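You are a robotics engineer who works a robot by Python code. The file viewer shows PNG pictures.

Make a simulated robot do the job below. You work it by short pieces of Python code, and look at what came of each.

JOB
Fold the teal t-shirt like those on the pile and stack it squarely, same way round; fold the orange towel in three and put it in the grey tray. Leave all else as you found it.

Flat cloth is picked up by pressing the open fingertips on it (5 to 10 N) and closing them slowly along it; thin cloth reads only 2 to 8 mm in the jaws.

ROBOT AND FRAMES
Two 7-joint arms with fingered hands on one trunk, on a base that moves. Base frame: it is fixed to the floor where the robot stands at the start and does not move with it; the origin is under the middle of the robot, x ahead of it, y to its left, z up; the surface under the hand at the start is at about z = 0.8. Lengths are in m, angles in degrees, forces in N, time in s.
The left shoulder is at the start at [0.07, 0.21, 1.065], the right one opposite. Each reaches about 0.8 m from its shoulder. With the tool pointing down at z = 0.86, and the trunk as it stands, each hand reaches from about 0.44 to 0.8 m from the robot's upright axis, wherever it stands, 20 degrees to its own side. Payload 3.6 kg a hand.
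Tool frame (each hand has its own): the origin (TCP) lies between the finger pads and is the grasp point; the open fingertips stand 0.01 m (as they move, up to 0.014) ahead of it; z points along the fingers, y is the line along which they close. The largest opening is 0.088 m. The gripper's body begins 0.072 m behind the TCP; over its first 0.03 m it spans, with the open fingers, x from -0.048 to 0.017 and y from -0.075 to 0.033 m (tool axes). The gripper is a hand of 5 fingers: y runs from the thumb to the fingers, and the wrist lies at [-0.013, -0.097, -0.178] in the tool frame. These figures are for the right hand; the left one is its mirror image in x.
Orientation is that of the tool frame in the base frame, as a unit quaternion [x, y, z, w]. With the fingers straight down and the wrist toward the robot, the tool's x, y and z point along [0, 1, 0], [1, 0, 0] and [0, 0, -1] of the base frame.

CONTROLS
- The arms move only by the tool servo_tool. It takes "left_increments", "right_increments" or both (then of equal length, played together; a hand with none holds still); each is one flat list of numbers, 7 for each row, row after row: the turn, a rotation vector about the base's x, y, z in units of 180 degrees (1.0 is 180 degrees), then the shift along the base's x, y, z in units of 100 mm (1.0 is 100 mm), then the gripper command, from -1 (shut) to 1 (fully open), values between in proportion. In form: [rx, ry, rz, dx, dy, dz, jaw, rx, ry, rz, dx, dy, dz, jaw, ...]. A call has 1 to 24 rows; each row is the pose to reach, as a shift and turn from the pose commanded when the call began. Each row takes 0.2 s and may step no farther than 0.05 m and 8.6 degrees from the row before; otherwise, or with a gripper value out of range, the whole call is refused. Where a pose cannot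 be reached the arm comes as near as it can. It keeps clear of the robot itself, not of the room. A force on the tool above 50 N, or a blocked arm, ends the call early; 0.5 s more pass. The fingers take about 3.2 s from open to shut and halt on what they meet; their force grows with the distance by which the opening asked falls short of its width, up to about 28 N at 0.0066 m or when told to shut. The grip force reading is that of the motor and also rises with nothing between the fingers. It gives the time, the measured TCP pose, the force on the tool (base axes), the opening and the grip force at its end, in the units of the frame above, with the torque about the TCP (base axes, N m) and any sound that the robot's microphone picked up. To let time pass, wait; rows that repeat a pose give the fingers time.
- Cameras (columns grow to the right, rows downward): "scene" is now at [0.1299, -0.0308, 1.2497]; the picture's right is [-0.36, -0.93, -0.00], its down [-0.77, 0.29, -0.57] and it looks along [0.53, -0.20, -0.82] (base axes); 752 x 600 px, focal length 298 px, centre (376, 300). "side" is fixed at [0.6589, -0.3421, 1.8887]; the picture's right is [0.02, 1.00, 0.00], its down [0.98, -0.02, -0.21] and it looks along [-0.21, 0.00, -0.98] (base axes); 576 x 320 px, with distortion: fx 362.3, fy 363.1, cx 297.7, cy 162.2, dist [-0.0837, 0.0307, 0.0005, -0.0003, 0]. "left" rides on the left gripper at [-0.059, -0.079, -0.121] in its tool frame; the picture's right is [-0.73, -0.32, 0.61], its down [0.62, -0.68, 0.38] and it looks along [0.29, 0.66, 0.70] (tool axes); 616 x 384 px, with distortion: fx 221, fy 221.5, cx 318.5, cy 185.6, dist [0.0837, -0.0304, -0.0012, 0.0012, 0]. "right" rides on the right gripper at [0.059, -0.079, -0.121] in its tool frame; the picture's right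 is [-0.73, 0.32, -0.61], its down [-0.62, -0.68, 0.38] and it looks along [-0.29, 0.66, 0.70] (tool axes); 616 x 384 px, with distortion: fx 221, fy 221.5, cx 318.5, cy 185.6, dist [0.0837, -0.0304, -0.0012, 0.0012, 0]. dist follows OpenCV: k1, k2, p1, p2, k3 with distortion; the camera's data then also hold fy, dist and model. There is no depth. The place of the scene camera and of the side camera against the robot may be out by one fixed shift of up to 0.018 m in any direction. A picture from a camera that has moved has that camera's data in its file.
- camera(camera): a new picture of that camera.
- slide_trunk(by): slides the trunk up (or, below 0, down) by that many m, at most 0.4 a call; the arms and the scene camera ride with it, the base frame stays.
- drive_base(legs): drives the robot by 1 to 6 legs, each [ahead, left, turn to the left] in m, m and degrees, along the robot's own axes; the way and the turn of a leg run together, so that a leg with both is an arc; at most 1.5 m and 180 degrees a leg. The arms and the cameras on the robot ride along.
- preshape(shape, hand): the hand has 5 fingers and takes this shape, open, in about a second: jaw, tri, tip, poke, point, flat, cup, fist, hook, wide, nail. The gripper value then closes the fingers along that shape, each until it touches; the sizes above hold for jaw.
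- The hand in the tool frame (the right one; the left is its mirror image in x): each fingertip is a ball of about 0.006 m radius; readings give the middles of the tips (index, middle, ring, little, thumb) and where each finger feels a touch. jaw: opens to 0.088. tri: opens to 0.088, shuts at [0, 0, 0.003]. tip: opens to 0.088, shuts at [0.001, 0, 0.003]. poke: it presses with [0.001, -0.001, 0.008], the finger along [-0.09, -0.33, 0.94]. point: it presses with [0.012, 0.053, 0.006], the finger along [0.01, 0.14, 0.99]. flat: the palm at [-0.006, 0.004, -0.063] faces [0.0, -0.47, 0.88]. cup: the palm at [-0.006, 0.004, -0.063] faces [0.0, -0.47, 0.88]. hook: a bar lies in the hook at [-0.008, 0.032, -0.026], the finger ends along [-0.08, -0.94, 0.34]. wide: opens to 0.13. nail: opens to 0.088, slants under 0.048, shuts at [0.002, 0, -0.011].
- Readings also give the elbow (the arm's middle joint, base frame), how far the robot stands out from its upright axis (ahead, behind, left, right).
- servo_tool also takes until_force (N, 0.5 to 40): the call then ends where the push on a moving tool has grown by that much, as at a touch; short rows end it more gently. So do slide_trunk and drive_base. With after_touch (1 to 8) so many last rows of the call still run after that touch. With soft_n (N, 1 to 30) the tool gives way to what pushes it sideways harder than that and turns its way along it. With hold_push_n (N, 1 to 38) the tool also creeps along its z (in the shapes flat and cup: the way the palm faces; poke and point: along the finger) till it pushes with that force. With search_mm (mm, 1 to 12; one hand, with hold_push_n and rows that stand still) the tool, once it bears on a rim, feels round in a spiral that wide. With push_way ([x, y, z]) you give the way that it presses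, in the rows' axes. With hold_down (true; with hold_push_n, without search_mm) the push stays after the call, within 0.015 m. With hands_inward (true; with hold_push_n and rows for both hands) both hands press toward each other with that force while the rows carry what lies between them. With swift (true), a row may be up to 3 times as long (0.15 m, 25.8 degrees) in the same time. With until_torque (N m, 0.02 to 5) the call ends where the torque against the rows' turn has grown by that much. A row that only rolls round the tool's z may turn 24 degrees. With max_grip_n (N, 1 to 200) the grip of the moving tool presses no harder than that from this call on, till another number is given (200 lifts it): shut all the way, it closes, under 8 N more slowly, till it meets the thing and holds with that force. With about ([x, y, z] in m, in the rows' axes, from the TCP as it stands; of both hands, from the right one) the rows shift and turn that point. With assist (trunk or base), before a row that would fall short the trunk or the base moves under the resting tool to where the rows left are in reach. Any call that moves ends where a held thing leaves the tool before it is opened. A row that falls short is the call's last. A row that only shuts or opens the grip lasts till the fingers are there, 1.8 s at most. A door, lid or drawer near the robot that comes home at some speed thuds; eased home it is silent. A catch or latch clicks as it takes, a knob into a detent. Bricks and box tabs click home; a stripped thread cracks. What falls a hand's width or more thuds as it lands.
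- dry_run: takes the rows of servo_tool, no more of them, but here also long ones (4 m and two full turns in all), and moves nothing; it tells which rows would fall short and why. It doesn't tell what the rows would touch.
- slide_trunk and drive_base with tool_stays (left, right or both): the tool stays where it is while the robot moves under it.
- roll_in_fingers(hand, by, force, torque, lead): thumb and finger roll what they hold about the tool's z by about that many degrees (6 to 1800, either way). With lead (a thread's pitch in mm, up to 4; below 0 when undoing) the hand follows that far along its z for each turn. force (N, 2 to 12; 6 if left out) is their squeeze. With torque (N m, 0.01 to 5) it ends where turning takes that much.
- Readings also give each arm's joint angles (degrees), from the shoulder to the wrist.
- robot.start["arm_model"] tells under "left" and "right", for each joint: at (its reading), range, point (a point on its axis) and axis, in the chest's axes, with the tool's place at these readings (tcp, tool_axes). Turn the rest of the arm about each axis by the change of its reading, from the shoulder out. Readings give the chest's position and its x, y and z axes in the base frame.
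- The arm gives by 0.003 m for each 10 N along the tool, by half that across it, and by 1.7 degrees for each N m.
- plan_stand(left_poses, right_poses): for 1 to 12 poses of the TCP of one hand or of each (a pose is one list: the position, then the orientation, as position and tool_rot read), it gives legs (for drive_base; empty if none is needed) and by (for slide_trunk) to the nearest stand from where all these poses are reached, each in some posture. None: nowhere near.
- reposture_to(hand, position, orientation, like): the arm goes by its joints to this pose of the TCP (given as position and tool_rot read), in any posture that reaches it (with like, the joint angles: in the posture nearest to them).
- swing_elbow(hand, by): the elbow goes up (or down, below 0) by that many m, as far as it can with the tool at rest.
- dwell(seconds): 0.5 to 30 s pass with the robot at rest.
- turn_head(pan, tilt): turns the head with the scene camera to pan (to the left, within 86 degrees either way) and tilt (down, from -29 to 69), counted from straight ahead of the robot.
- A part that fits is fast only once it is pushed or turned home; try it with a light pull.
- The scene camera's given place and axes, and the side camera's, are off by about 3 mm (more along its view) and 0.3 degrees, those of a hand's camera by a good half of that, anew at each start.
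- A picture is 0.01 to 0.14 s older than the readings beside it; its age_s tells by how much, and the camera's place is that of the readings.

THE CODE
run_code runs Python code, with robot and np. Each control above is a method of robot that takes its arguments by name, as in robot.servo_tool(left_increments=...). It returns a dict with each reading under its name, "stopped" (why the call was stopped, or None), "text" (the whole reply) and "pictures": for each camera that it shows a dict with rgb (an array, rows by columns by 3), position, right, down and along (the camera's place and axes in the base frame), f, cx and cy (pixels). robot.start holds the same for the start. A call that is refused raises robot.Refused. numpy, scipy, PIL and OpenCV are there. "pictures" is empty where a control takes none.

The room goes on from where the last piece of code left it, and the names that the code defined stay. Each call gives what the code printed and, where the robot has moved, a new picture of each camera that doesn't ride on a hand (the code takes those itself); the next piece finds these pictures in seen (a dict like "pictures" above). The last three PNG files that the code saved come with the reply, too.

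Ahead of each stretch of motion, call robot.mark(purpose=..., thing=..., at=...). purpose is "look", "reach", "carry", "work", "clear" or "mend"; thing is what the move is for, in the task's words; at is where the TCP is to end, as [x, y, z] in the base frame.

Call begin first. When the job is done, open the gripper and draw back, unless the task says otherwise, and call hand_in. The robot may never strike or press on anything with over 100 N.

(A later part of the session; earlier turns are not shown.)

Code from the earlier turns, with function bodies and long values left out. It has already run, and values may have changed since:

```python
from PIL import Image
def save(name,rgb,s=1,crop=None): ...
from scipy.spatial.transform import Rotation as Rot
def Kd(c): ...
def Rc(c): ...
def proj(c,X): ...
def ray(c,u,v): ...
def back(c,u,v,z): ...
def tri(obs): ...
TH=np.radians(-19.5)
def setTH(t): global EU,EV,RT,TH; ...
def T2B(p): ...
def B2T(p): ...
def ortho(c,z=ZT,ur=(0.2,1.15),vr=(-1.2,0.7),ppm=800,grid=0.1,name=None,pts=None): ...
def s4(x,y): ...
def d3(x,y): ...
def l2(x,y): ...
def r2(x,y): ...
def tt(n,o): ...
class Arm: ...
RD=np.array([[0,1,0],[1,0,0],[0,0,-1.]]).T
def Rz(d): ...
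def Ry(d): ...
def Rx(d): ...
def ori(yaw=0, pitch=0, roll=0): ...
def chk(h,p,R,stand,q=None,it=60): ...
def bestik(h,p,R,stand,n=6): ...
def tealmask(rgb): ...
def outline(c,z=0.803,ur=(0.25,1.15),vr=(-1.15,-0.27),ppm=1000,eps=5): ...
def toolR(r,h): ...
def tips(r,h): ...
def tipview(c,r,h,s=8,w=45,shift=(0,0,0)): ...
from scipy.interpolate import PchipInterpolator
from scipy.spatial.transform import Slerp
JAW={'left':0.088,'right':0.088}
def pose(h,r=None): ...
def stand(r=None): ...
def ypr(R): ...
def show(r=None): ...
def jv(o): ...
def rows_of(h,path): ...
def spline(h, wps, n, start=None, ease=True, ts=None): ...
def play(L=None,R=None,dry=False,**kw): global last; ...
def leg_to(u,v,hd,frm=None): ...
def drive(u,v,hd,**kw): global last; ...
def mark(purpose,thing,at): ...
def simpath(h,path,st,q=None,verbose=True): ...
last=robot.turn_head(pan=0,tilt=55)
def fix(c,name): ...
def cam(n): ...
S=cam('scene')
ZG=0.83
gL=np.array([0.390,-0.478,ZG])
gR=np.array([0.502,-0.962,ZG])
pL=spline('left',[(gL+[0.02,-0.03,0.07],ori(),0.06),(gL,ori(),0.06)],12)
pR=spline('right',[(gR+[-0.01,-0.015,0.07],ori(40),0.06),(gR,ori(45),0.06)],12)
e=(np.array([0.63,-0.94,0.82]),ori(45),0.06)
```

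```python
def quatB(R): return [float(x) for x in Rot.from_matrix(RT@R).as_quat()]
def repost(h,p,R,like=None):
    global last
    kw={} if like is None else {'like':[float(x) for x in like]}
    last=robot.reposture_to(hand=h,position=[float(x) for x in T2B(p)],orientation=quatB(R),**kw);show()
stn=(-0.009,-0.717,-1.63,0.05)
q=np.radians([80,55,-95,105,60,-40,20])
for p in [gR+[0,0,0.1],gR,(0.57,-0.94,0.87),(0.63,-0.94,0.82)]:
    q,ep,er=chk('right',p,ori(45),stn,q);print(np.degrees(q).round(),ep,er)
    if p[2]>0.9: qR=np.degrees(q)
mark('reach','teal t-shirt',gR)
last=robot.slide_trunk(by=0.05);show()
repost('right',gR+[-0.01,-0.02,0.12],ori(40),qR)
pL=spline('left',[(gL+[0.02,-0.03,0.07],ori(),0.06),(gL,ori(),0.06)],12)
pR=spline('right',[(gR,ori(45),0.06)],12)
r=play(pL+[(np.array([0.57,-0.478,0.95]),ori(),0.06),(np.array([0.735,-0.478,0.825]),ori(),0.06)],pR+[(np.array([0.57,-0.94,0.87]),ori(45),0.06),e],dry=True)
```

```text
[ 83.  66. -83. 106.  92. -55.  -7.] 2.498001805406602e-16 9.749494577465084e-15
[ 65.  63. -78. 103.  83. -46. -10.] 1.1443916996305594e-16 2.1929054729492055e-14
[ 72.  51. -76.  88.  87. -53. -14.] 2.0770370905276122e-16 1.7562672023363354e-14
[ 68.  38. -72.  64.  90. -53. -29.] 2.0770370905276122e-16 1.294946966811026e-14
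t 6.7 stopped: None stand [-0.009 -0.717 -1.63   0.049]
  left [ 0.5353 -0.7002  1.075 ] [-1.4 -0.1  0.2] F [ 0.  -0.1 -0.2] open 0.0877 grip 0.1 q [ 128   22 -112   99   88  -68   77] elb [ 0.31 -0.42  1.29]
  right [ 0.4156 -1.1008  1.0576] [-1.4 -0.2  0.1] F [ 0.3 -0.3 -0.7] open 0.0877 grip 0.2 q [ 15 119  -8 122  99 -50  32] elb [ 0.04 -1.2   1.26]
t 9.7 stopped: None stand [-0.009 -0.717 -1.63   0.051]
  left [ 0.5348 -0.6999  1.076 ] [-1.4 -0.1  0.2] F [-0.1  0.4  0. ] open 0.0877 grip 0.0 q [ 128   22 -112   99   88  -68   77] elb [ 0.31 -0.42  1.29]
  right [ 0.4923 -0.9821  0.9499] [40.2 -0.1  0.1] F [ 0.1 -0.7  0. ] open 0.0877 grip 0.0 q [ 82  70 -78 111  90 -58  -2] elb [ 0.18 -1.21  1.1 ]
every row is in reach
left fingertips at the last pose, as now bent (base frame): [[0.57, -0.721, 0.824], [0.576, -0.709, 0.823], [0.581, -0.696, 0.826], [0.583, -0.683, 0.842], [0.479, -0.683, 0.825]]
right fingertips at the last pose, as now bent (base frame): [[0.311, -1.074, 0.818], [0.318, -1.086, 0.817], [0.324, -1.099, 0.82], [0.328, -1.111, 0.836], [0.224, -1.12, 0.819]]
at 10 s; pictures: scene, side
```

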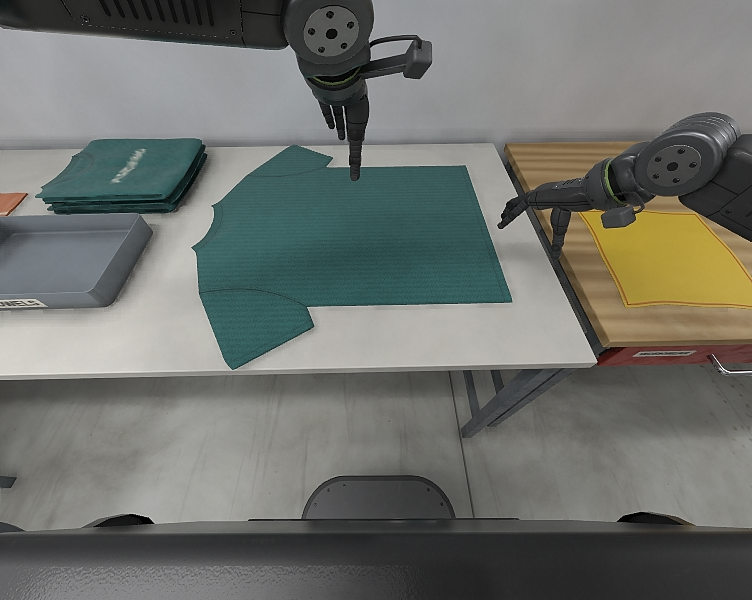

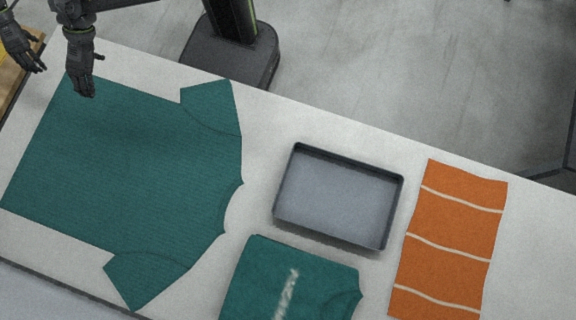

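```python
ZG=0.826
gL=np.array([0.392,-0.478,ZG]);gR=np.array([0.502,-0.962,ZG])
pL=spline('left',[(gL+[0.02,-0.03,0.07],ori(),0.06),(gL,ori(),0.06)],12)
pR=spline('right',[(gR,ori(45),0.06)],12)
play(pL,pR)
def hands(name='h.png',s=1.4):
    global CL,CR
    CL=cam('left');CR=cam('right')
    save(name,np.hstack([CL['rgb'],CR['rgb']]),s)
hands()
for h in('left','right'): print(h,B2T(tips(last,h)).round(3))
a=ortho(CL,0.802,(0.3,0.6),(-0.63,-0.33),2400,0.05,pts=B2T(tips(last,'left')));b=ortho(CR,0.802,(0.4,0.7),(-1.08,-0.78),2400,0.05,pts=B2T(tips(last,'right')))
Image.fromarray(np.hstack([a,b])).save('a.png')
```

```text
t 13.4 stopped: None stand [-0.009 -0.717 -1.63   0.05 ]
  left [ 0.3915 -0.4772  0.8265] [-0.   0.1 -0.3] F [0.1 0.  0. ] open 0.0597 grip 0.1 q [  95   77 -123  141   29  -62   85] elb [ 0.17 -0.22  1.11]
  right [ 0.5013 -0.9617  0.826 ] [44.7 -0.1 -0.1] F [ 0.6 -0.7  0.1] open 0.062 grip 0.1 q [ 70  64 -85 104  83 -43  -8] elb [ 0.2  -1.2   1.06]
left [[ 0.427 -0.482  0.824]
 [ 0.427 -0.469  0.824]
 [ 0.428 -0.454  0.827]
 [ 0.428 -0.441  0.837]
 [ 0.355 -0.477  0.825]]
right [[ 0.523 -0.933  0.822]
 [ 0.533 -0.942  0.823]
 [ 0.544 -0.953  0.826]
 [ 0.553 -0.96   0.837]
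 [ 0.475 -0.987  0.823]]
Traceback (most recent call last):
  File "code14", line 14, in <module>
    Image.fromarray(np.hstack([a,b])).save('a.png')
                    ~~~~~~~~~^^^^^^^
ValueError: all the input array dimensions except for the concatenation axis must match exactly, but along dimension 0, the array at index 0 has size 720 and the array at index 1 has size 719
at 13 s; pictures: scene, side, h.png
```

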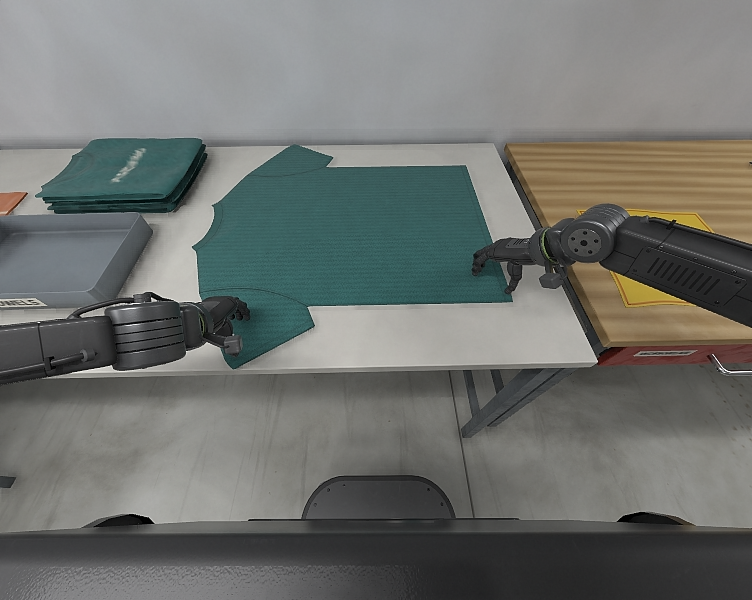

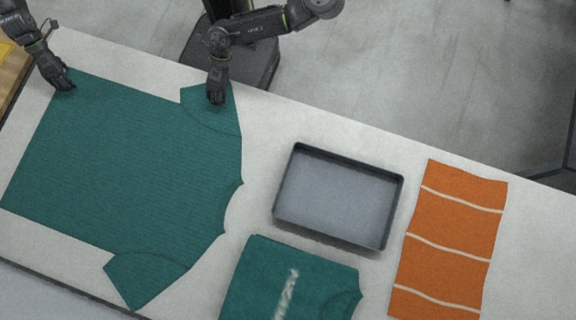

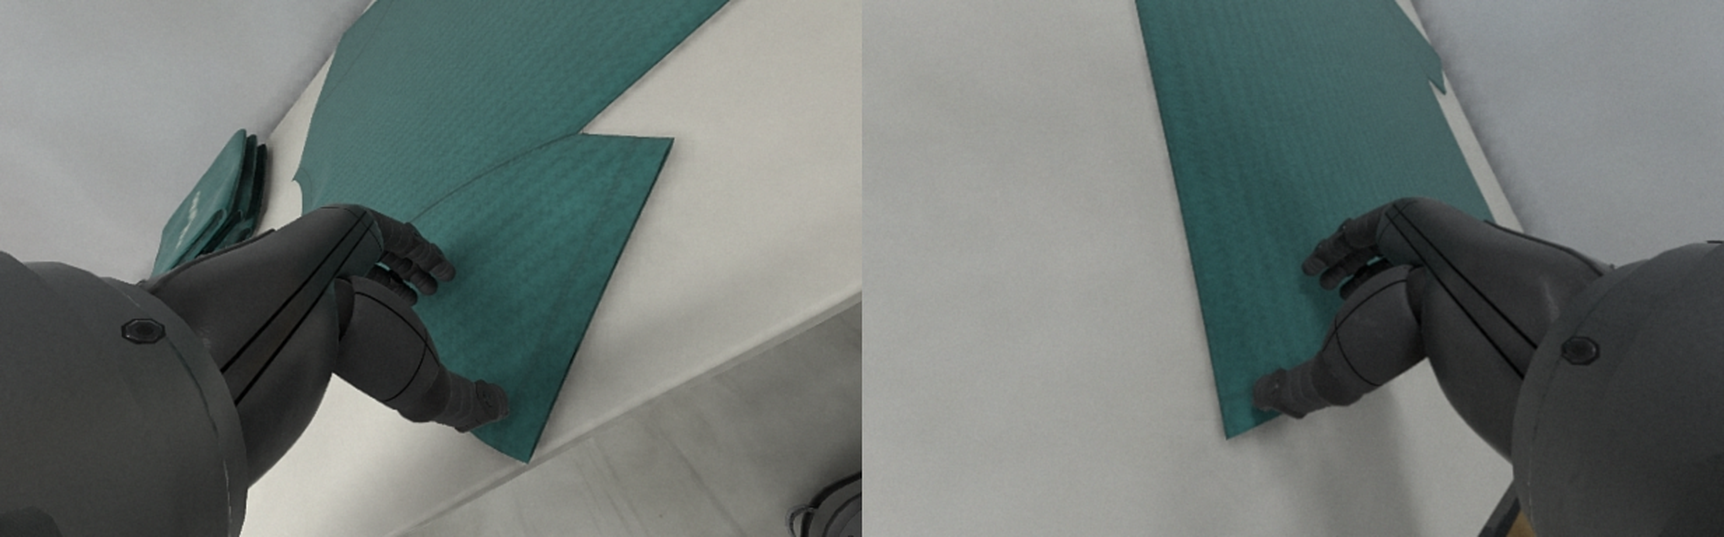

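```python
def hs(ims):
    H=min(i.shape[0] for i in ims);return np.hstack([i[:H] for i in ims])
print('sleeve tip',B2T(back(CL,528/1.4,462/1.4,0.802)).round(3),'hem corner',B2T(back(CR,1227/1.4-616,438/1.4,0.802)).round(3))
mark('reach','teal t-shirt',[0.392,-0.478,0.812])
def hold(h,n,dz=0,o=None):
    p,R=pose(h);return [(p+[0,0,dz*min(1,(i+1)/2)],R,JAW[h] if o is None else o) for i in range(n)]
play(hold('left',4,-0.009),hold('right',4,-0.009),hold_push_n=7)
print(last['text'])
hands()
for h in('left','right'): print(h,B2T(tips(last,h)).round(4))
```

```text
sleeve tip [ 0.332 -0.469  0.802] hem corner [ 0.465 -1.002  0.802]
t 14.9 stopped: None stand [-0.009 -0.717 -1.63   0.05 ]
  left [ 0.3916 -0.477   0.8108] [-0.   0.3 -0.4] F [0.4 0.3 5.8] open 0.0596 grip 0.1 q [  92   75 -124  139   25  -61   87] elb [ 0.17 -0.22  1.1 ]
  right [ 0.5019 -0.9614  0.8113] [44.6  0.1 -0.1] F [0.3 0.1 8. ] open 0.0491 grip 2.0 q [ 69  63 -86 103  82 -41  -8] elb [ 0.2  -1.19  1.06]
t: 14.9
left_position: [0.2041, -0.5824, 0.8108]
left_tool_rot: [0.82, 0.573, -0.001, 0.004]
left_contact_force: [0.5, 0.1, 5.8]
left_mean force: [0.24, -0.01, 2.6]
left_torque: [-0.07, 0.01, -0.03]
left_opening: 0.0596
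left_grip_force: 0.1
left_shape: jaw
left_fingertips: [[-0.0052, 0.0355, 0.0027], [0.0086, 0.0359, 0.0028], [0.0233, 0.0364, -0.0002], [0.0362, 0.0369, -0.0108], [-0.0001, -0.0367, 0.0015]]
left_joint angles: [92.1, 75.2, -123.7, 139.1, 25.0, -61.2, 87.0]
left_elbow: [0.088, -0.268, 1.102]
right_position: [0.1415, -1.0753, 0.8113]
right_tool_rot: [0.541, 0.841, 0.0, 0.001]
right_contact_force: [0.3, 0.0, 8.0]
right_mean force: [0.07, -0.16, 5.0]
right_torque: [0.11, -0.08, 0.01]
right_opening: 0.0491
right_grip_force: 2.0
right_shape: jaw
right_fingertips: [[0.0047, 0.0333, 0.0046], [-0.0084, 0.0312, 0.0029], [-0.0225, 0.028, 0.0002], [-0.0347, 0.0299, -0.01], [0.0005, -0.0272, 0.0032]]
right_joint angles: [68.7, 63.4, -85.7, 102.7, 82.3, -40.9, -8.4]
right_elbow: [-0.22, -1.191, 1.057]
left joints allow a turn about the tool's z of: [40.0, -20.0]
right joints allow a turn about the tool's z of: [70.0, -90.0]
trunk travel left (down, up): [-0.65, 0.29]
robot x, y, heading: [-0.2544, -0.6709, -21.7]
stands out: [0.58, 0.27, 0.57, 0.54]
chest position: [-0.2544, -0.6712, 1.1144]
chest axes: [[0.9309, -0.3652, -0.0007], [0.3652, 0.9309, -0.0002], [0.0007, -0.0001, 1.0]]
head pan, tilt: [0.0, 55.0]
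left [[ 0.4271 -0.4822  0.8083]
 [ 0.4275 -0.4684  0.8081]
 [ 0.428  -0.4537  0.8111]
 [ 0.4284 -0.4408  0.8216]
 [ 0.3549 -0.4771  0.8091]]
right [[ 0.5224 -0.9347  0.8067]
 [ 0.53   -0.9455  0.8084]
 [ 0.5377 -0.9578  0.8112]
 [ 0.5475 -0.9652  0.8214]
 [ 0.4822 -0.9802  0.8081]]
at 15 s; pictures: scene, side, h.png
```

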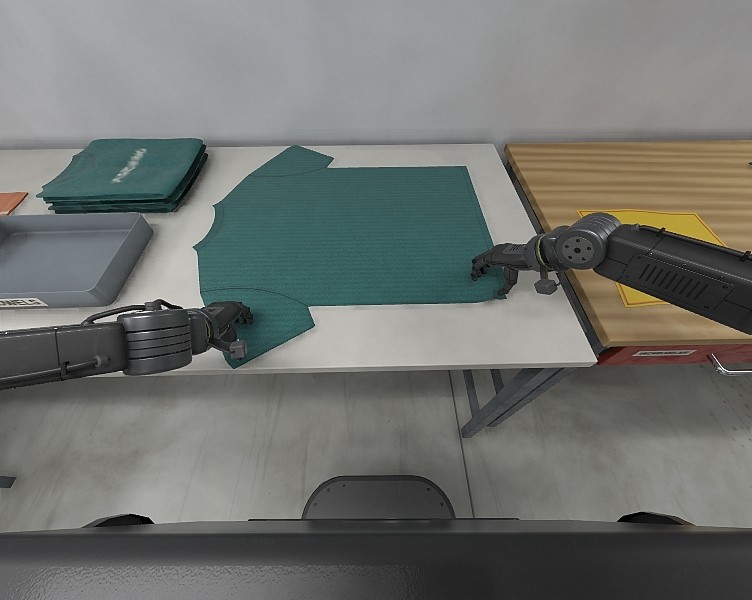

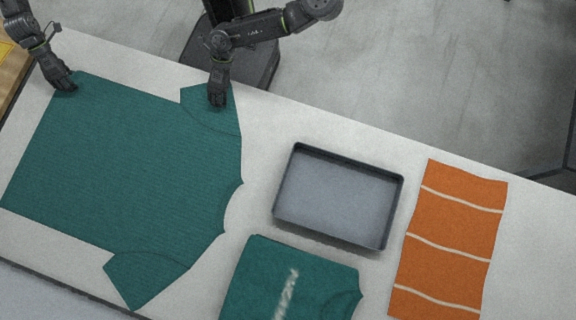

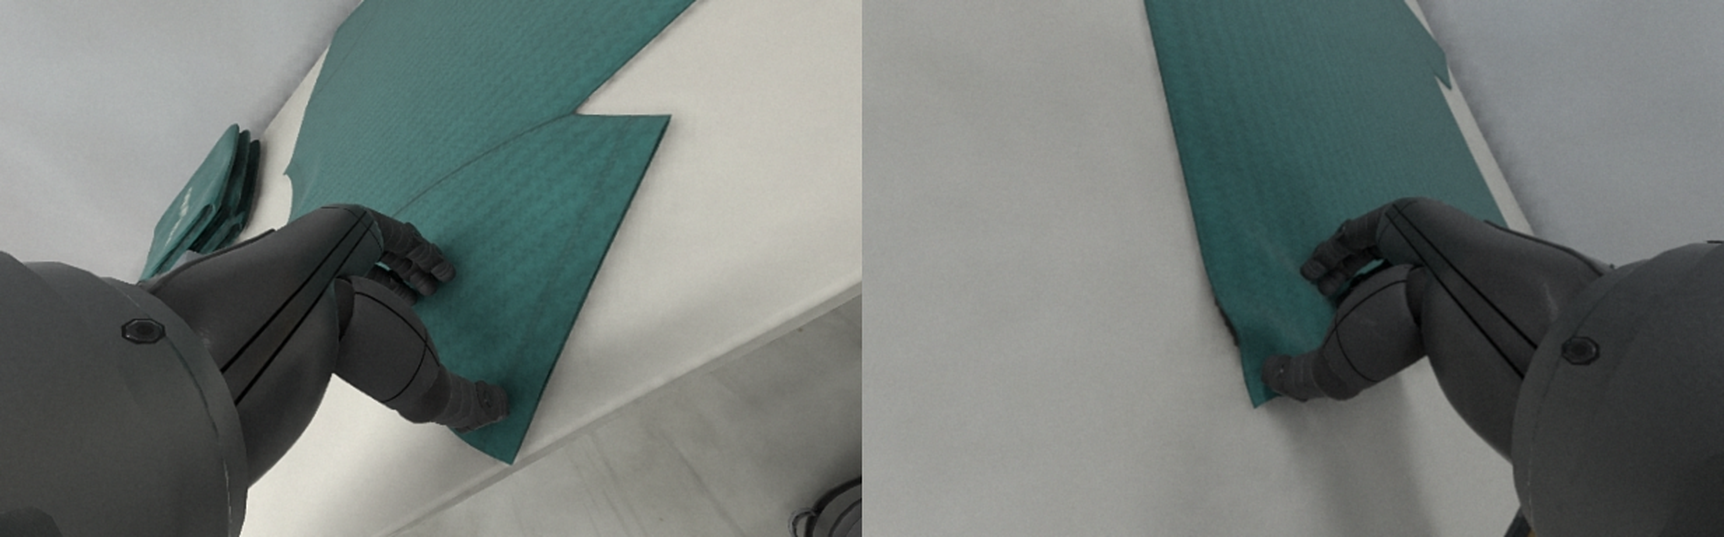

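```python
def pinch_path(h,o0,n,extra=3,follow=0.5,oe=0.0):
    p,R=pose(h);y=R[:,1].copy();y[2]=0;out=[]
    for i in range(n+extra):
        f=min(1,(i+1)/n);o=o0+(oe-o0)*f
        fl=min(1,max(0,(i+0.5)/n))
        out.append((p+y*follow*(o0-0.004)*fl,R,o))
    return out
mark('reach','teal t-shirt',[0.42,-0.478,0.812])
play(pinch_path('left',0.06,13),pinch_path('right',0.052,13),hold_push_n=7)
hands()
for h in('left','right'): print(h,B2T(tips(last,h)).round(4))
```

```text
t 18.4 stopped: stopped in row 14 (right hand): the held thing left the tool; the commanded pose is now the measured one stand [-0.009 -0.717 -1.63   0.05 ]
  left [ 0.4172 -0.4771  0.8112] [-0.1  0.6 -0.4] F [0.2 0.2 3. ] open 0.0099 grip 27.7 q [  92   72 -122  134   28  -59   86] elb [ 0.19 -0.23  1.1 ]
  right [ 0.5175 -0.9471  0.8107] [44.7  0.1 -0.1] F [-0.5  1.1  6.1] open 0.0 grip 0.0 q [ 69  60 -85 100  82 -42  -7] elb [ 0.22 -1.18  1.05]
left [[ 0.4318 -0.4837  0.8082]
 [ 0.4282 -0.4685  0.8095]
 [ 0.4253 -0.4539  0.812 ]
 [ 0.427  -0.4423  0.8214]
 [ 0.4179 -0.4812  0.813 ]]
right [[ 0.5154 -0.9403  0.8077]
 [ 0.5267 -0.9516  0.8079]
 [ 0.5339 -0.9631  0.8102]
 [ 0.5445 -0.9711  0.8209]
 [ 0.528  -0.9385  0.8158]]
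at 19 s; pictures: scene, side, h.png
```

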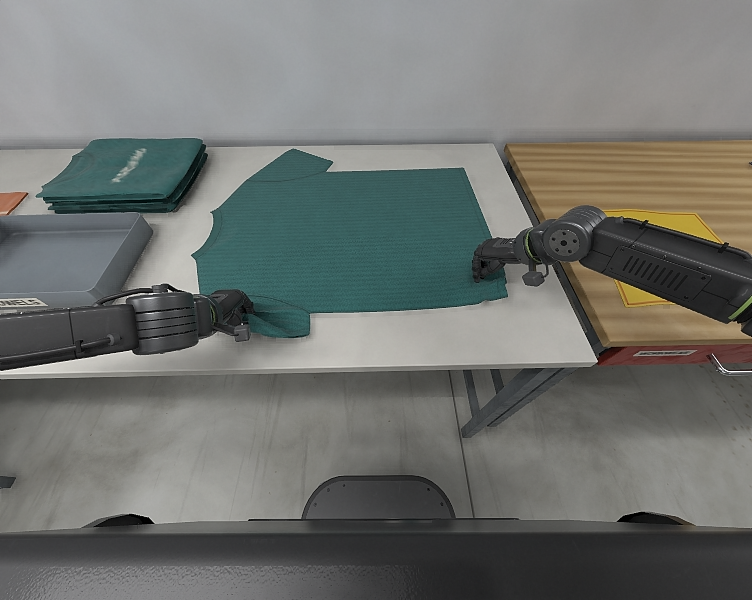

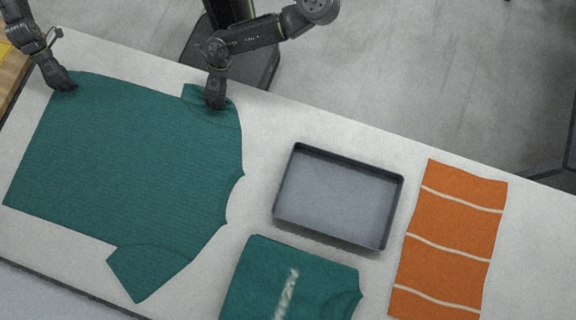

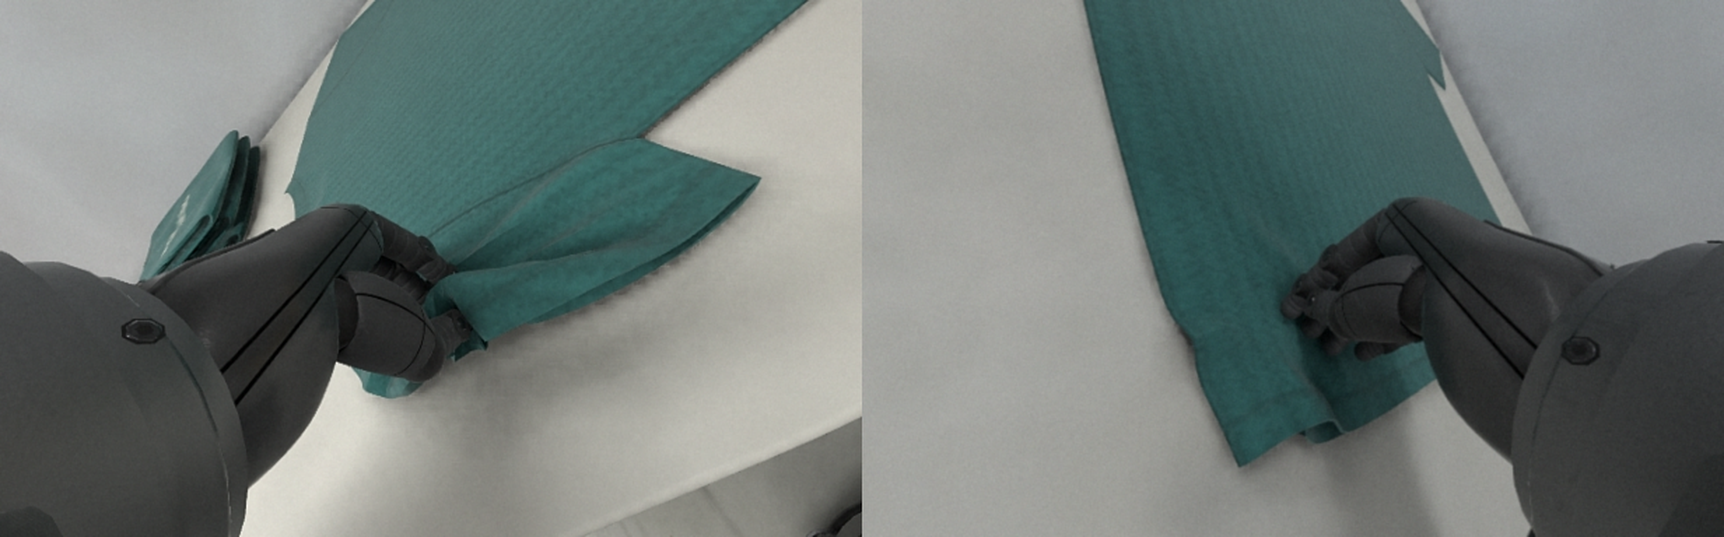

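```python
print(last['text'])
S=cam('scene');D=cam('side')
print(outline(D).round(3))
a=ortho(D,0.803,(0.3,1.12),(-1.1,-0.25),1000,0.05);b=ortho(CR,0.803,(0.4,0.7),(-1.08,-0.78),2730,0.05,pts=B2T(tips(last,'right')))
Image.fromarray(hs([a,b])).save('a.png')
save('b.png',np.clip(CL['rgb']*1.5,0,255),4,(220,80,570,320))
```

```text
t: 18.4
left_position: [0.2281, -0.5913, 0.8112]
left_tool_rot: [0.82, 0.572, 0.0, 0.006]
left_contact_force: [0.2, 0.1, 3.0]
left_torque: [-0.08, -0.09, 0.02]
left_opening: 0.0099
left_grip_force: 27.7
left_shape: jaw
left_fingertips: [[-0.0065, 0.0146, 0.0032], [0.0087, 0.011, 0.0017], [0.0232, 0.0081, -0.0009], [0.0348, 0.0099, -0.0103], [-0.0041, 0.0008, -0.0018]]
left_joint angles: [92.3, 72.5, -121.8, 134.5, 28.1, -59.2, 85.7]
left_elbow: [0.099, -0.278, 1.104]
right_position: [0.161, -1.0672, 0.8107]
right_tool_rot: [0.54, 0.842, 0.0, 0.001]
right_contact_force: [-0.1, 1.2, 6.1]
right_torque: [-0.01, -0.07, -0.01]
right_opening: 0.0
right_grip_force: 0.0
right_shape: jaw
right_fingertips: [[0.0063, 0.0034, 0.003], [-0.0097, 0.0034, 0.0028], [-0.0229, 0.0005, 0.0005], [-0.0361, 0.0024, -0.0101], [-0.0013, 0.0136, -0.0051]]
right_joint angles: [69.0, 59.6, -85.2, 99.8, 81.5, -41.9, -7.3]
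right_elbow: [-0.201, -1.187, 1.052]
left joints allow a turn about the tool's z of: [40.0, -90.0]
right joints allow a turn about the tool's z of: [150.0, -80.0]
trunk travel left (down, up): [-0.65, 0.29]
robot x, y, heading: [-0.2543, -0.6708, -21.7]
stands out: [0.58, 0.27, 0.57, 0.53]
chest position: [-0.2537, -0.6713, 1.1142]
chest axes: [[0.9309, -0.3653, -0.0013], [0.3653, 0.9309, -0.0003], [0.0013, -0.0002, 1.0]]
head pan, tilt: [0.0, 55.0]
stopped in row 14 (right hand): the held thing left the tool; the commanded pose is now the measured one
[[ 1.068 -0.47 ]
 [ 0.914 -0.37 ]
 [ 0.791 -0.324]
 [ 0.766 -0.306]
 [ 0.731 -0.324]
 [ 0.693 -0.328]
 [ 0.646 -0.324]
 [ 0.61  -0.308]
 [ 0.579 -0.33 ]
 [ 0.482 -0.368]
 [ 0.414 -0.412]
 [ 0.391 -0.456]
 [ 0.398 -0.458]
 [ 0.421 -0.446]
 [ 0.438 -0.46 ]
 [ 0.443 -0.486]
 [ 0.418 -0.524]
 [ 0.384 -0.532]
 [ 0.395 -0.6  ]
 [ 0.445 -0.598]
 [ 0.454 -0.914]
 [ 0.47  -1.001]
 [ 0.477 -1.004]
 [ 0.492 -0.992]
 [ 0.509 -0.95 ]
 [ 0.524 -0.944]
 [ 0.548 -0.984]
 [ 0.552 -1.012]
 [ 0.947 -0.998]
 [ 0.94  -0.594]
 [ 0.989 -0.608]
 [ 1.068 -0.484]]
at 21 s; pictures: a.png, b.png
```

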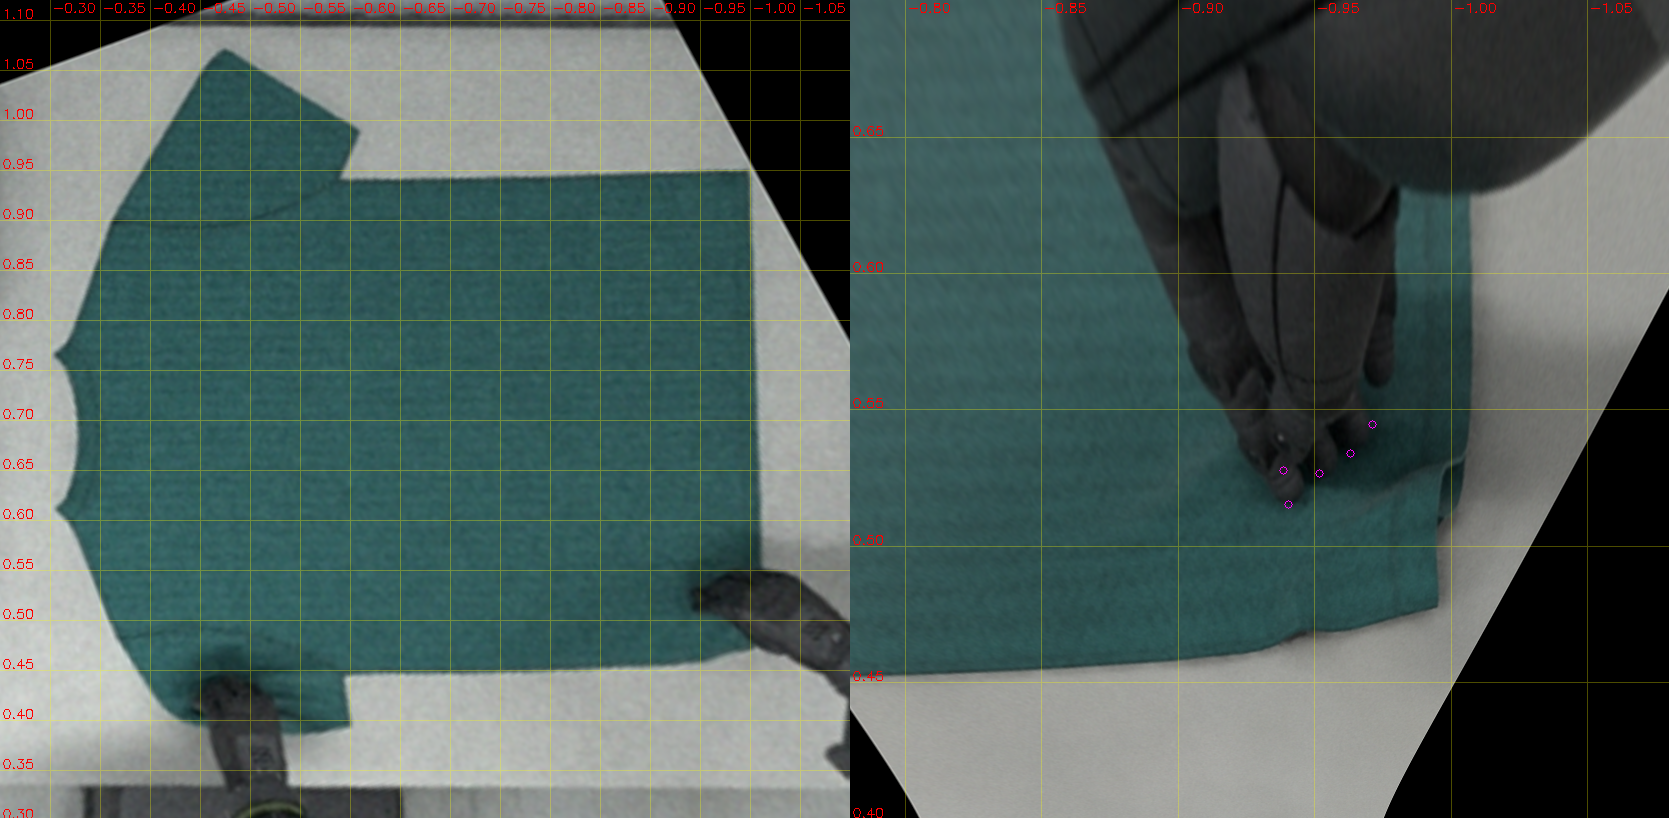

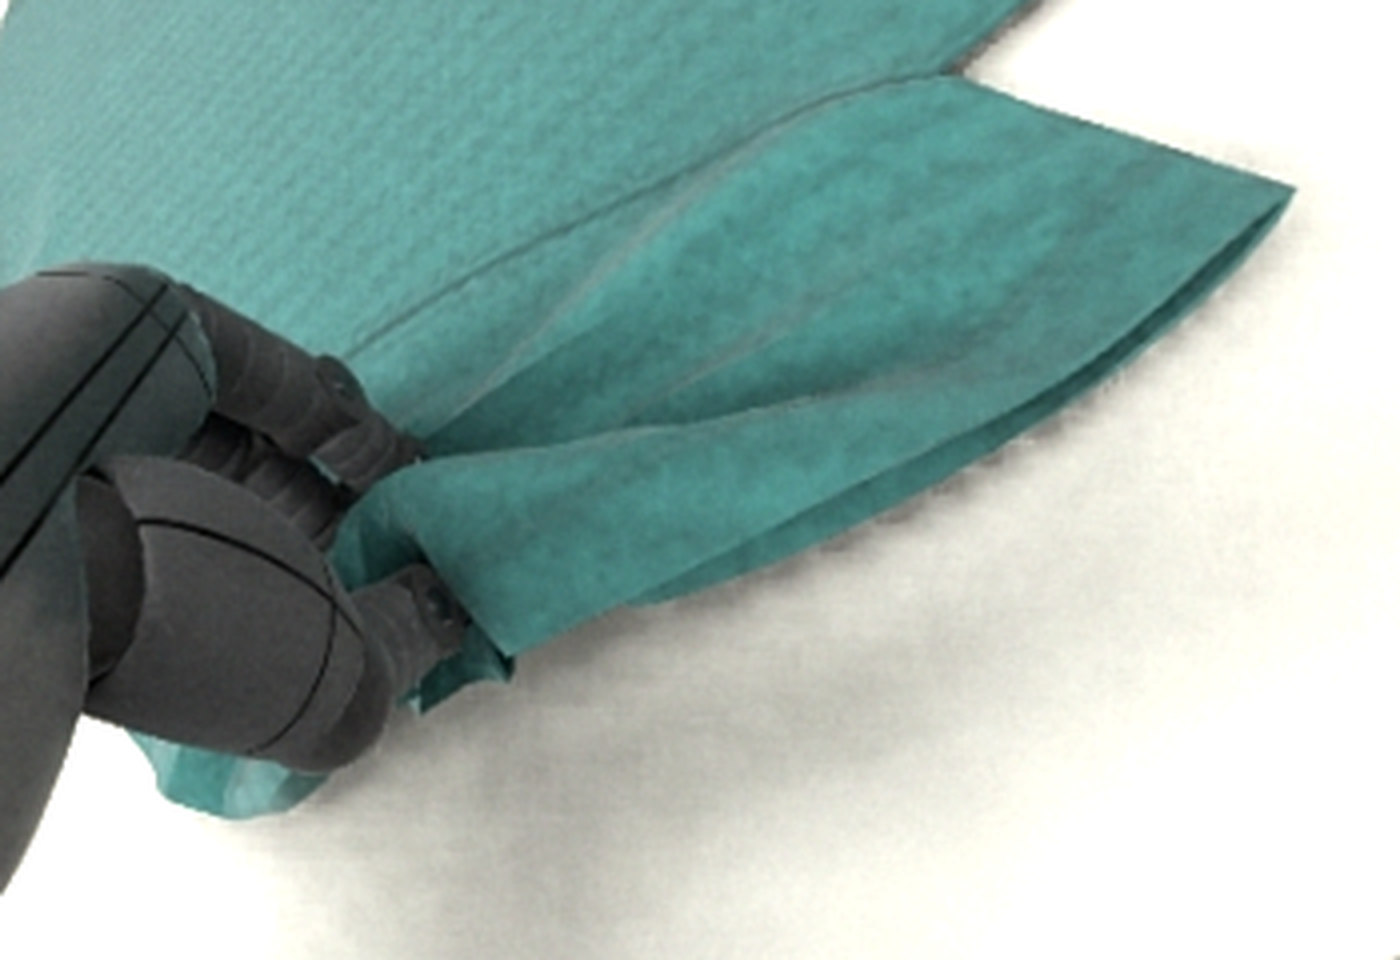

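```python
JAW['right']=0.0;JAW['left']=0.0
Rr=ori(55,1.2);g=np.array([0.488,-0.980,0.822])+0.044*Rr[:,1]*[1,1,0]
mark('mend','teal t-shirt',g)
p,R=pose('right')
path=spline('right',[(p+[0,0,0.022],R,0.0),(g+[0,0,0.012],Rr,0.075)],7,ts=[0,0.35,1])
path=[(a,b,0.0 if i<1 else 0.075) for i,(a,b,c) in enumerate(path)]+[(g+[0,0,0.012*(1-min(1,(i+1)/7))],Rr,0.075) for i in range(8)]
play(None,path)
print(B2T(tips(last,'right')).round(4))
play(None,hold('right',5,-0.007),hold_push_n=8)
print(B2T(tips(last,'right')).round(4))
hands()
```

```text
t 24.2 stopped: None stand [-0.009 -0.717 -1.63   0.05 ]
  left [ 0.4167 -0.478   0.8122] [-0.3  0.6 -0.4] F [-0.6 -0.4  5.3] open 0.0039 grip 27.7 q [  92   73 -122  135   28  -59   86] elb [ 0.19 -0.23  1.1 ]
  right [ 0.5124 -0.945   0.8205] [54.8  0.9 -0. ] F [ 0.2 -0.3 -0.5] open 0.0745 grip 0.1 q [ 68  60 -82  98  93 -45 -25] elb [ 0.22 -1.18  1.05]
[[ 0.5325 -0.9073  0.8184]
 [ 0.546  -0.915   0.8185]
 [ 0.5566 -0.9221  0.8202]
 [ 0.5672 -0.9297  0.8362]
 [ 0.4871 -0.9812  0.8163]]
t 25.9 stopped: None stand [-0.009 -0.717 -1.63   0.05 ]
  left [ 0.4164 -0.4775  0.8121] [-0.3  0.5 -0.5] F [-0.6 -1.1  4.9] open 0.0039 grip 28.1 q [  92   72 -122  135   28  -59   86] elb [ 0.19 -0.23  1.1 ]
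  right [ 0.5135 -0.9439  0.8106] [54.8  0.8 -0.3] F [ 1.1 -0.1 10.5] open 0.0763 grip 0.1 q [ 67  59 -82  97  92 -44 -25] elb [ 0.22 -1.18  1.05]
[[ 0.5356 -0.9038  0.808 ]
 [ 0.5461 -0.9141  0.8081]
 [ 0.5577 -0.921   0.8104]
 [ 0.5682 -0.9285  0.8265]
 [ 0.4873 -0.9805  0.8062]]
at 26 s; pictures: scene, side, h.png
```

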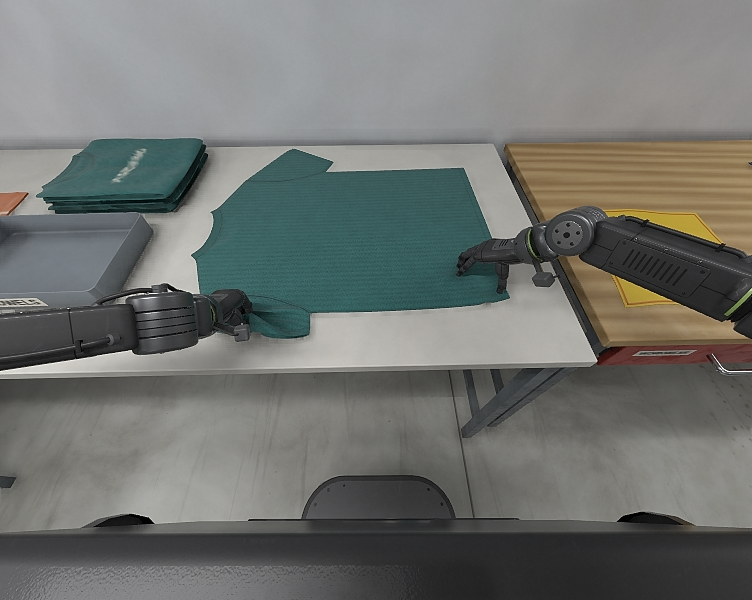

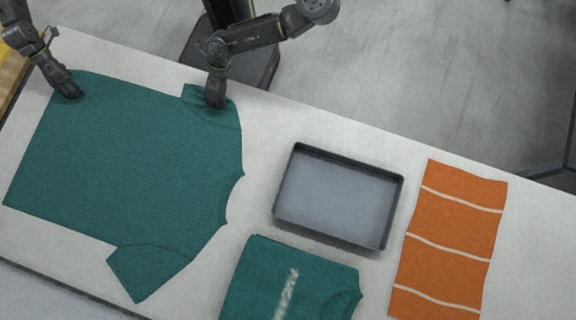

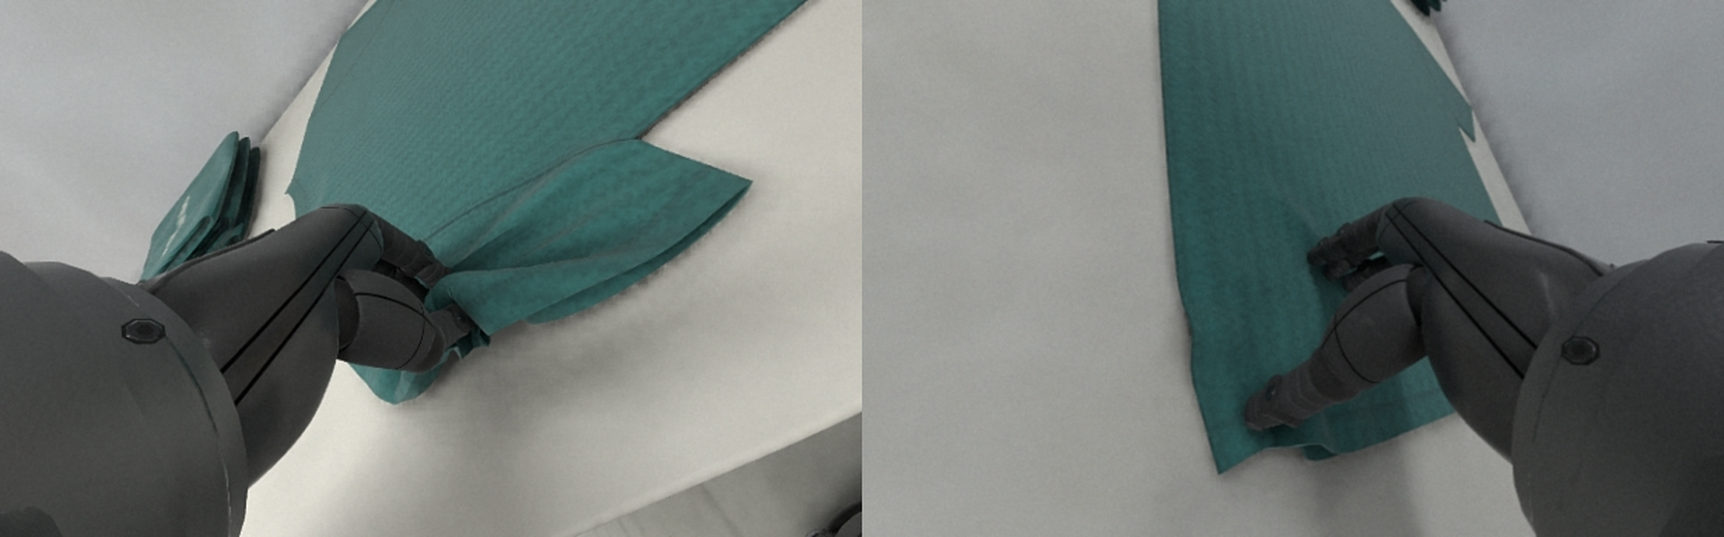

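```python
play(None,pinch_path('right',0.075,18,extra=3,follow=0.25),hold_push_n=7)
print(last['right_fingertips'])
hands()
```

```text
t 32.0 stopped: None stand [-0.009 -0.717 -1.63   0.05 ]
  left [ 0.4166 -0.4776  0.8121] [-0.3  0.6 -0.4] F [-0.7 -0.6  4.3] open 0.0039 grip 27.7 q [  92   73 -122  135   28  -59   86] elb [ 0.19 -0.23  1.1 ]
  right [ 0.5237 -0.9296  0.8105] [54.8  1.2 -0.1] F [ 1.6 -1.3  7.8] open 0.0063 grip 27.9 q [ 67  56 -82  95  91 -44 -24] elb [ 0.23 -1.17  1.04]
[[0.0122, 0.0089, 0.0012], [-0.0093, 0.0109, 0.0027], [-0.0234, 0.0083, 0.0012], [-0.0356, 0.0079, -0.0095], [0.0044, -0.0039, 0.0014]]
at 32 s; pictures: scene, side, h.png
```

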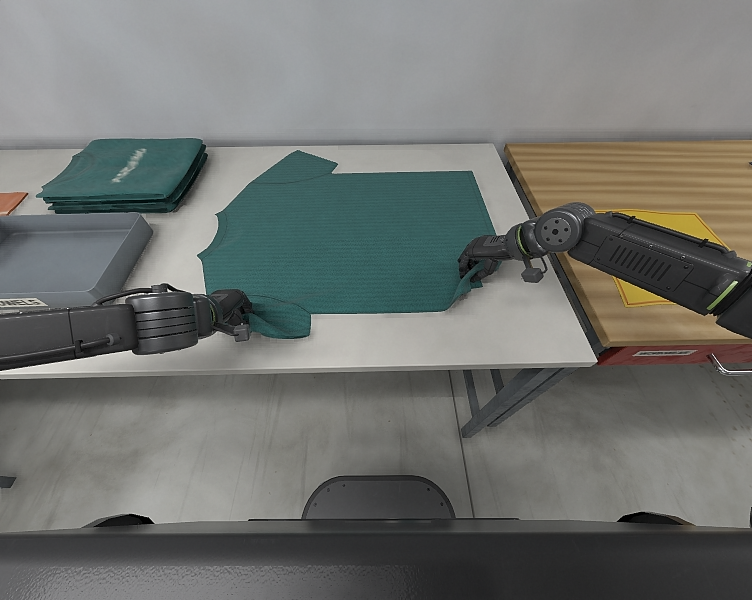

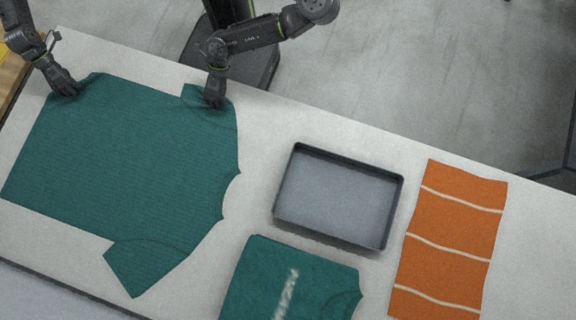

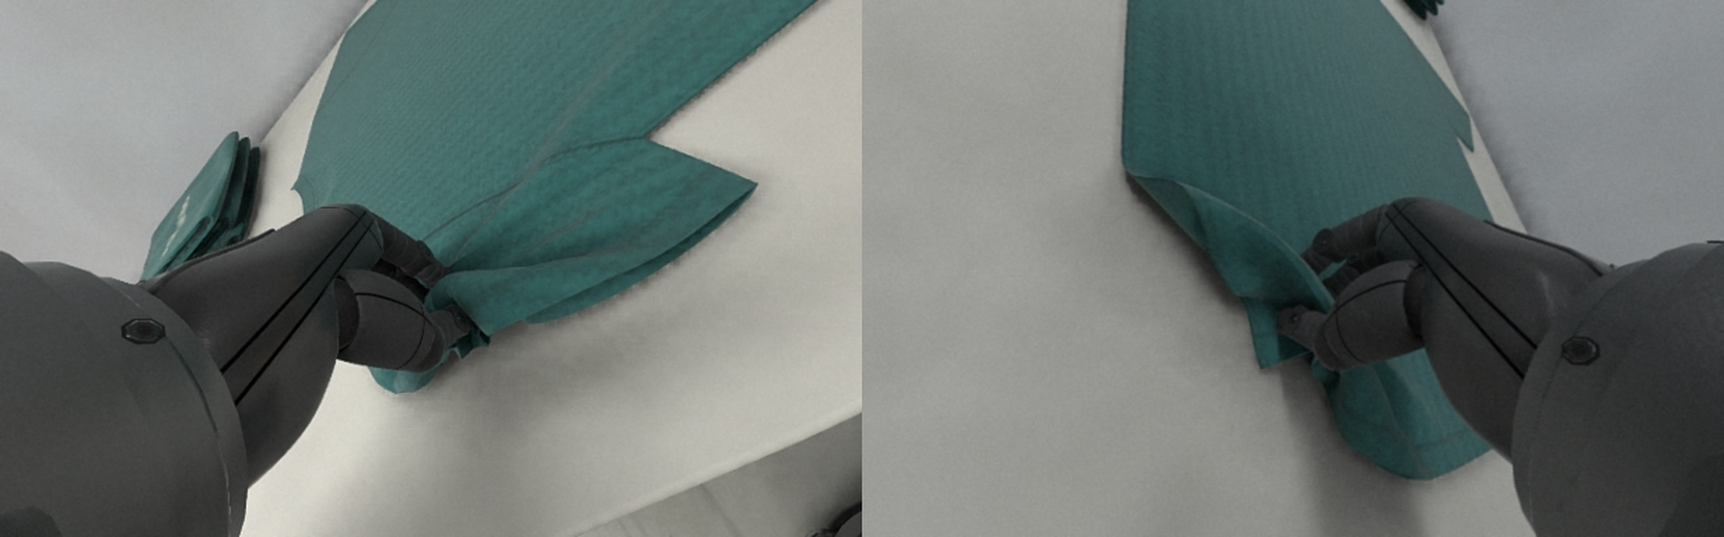

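```python
S=cam('scene');D=cam('side')
print(outline(D).round(3).tolist());print(outline(S).round(3).tolist())
def maps(ur=(0.3,1.12),vr=(-1.1,-0.25),z=0.803,ppm=1000,name='a.png'):
    global S,D
    S=cam('scene');D=cam('side')
    Image.fromarray(np.clip(hs([ortho(c,z,ur,vr,ppm,0.05) for c in (D,S)])*1.25,0,255).astype(np.uint8)).save(name)
maps()
```

```text
[[1.06, -0.489], [1.035, -0.464], [0.892, -0.378], [0.781, -0.34], [0.756, -0.32], [0.733, -0.334], [0.692, -0.344], [0.644, -0.34], [0.608, -0.322], [0.586, -0.34], [0.424, -0.412], [0.406, -0.428], [0.393, -0.456], [0.423, -0.446], [0.444, -0.486], [0.411, -0.528], [0.385, -0.532], [0.394, -0.6], [0.443, -0.598], [0.443, -0.876], [0.454, -0.914], [0.482, -0.928], [0.501, -0.95], [0.509, -0.942], [0.512, -0.914], [0.525, -0.926], [0.546, -0.926], [0.559, -0.944], [0.567, -0.978], [0.557, -1.012], [0.575, -1.024], [0.914, -1.023], [0.927, -1.018], [0.933, -1.008], [0.93, -0.608], [0.979, -0.624]]
[[1.054, -0.491], [1.019, -0.46], [0.896, -0.386], [0.776, -0.342], [0.753, -0.324], [0.706, -0.342], [0.668, -0.344], [0.632, -0.338], [0.606, -0.322], [0.576, -0.344], [0.495, -0.376], [0.508, -0.404], [0.504, -0.444], [0.453, -0.483], [0.441, -0.462], [0.432, -0.477], [0.407, -0.486], [0.392, -0.528], [0.39, -0.568], [0.398, -0.598], [0.444, -0.596], [0.444, -0.854], [0.485, -0.902], [0.503, -0.946], [0.52, -0.946], [0.516, -0.928], [0.524, -0.924], [0.554, -0.962], [0.579, -0.968], [0.528, -0.908], [0.581, -0.912], [0.646, -0.96], [0.658, -0.988], [0.66, -1.017], [0.926, -1.014], [0.922, -0.614], [0.933, -0.606], [0.977, -0.619]]
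at 32 s; pictures: a.png
```

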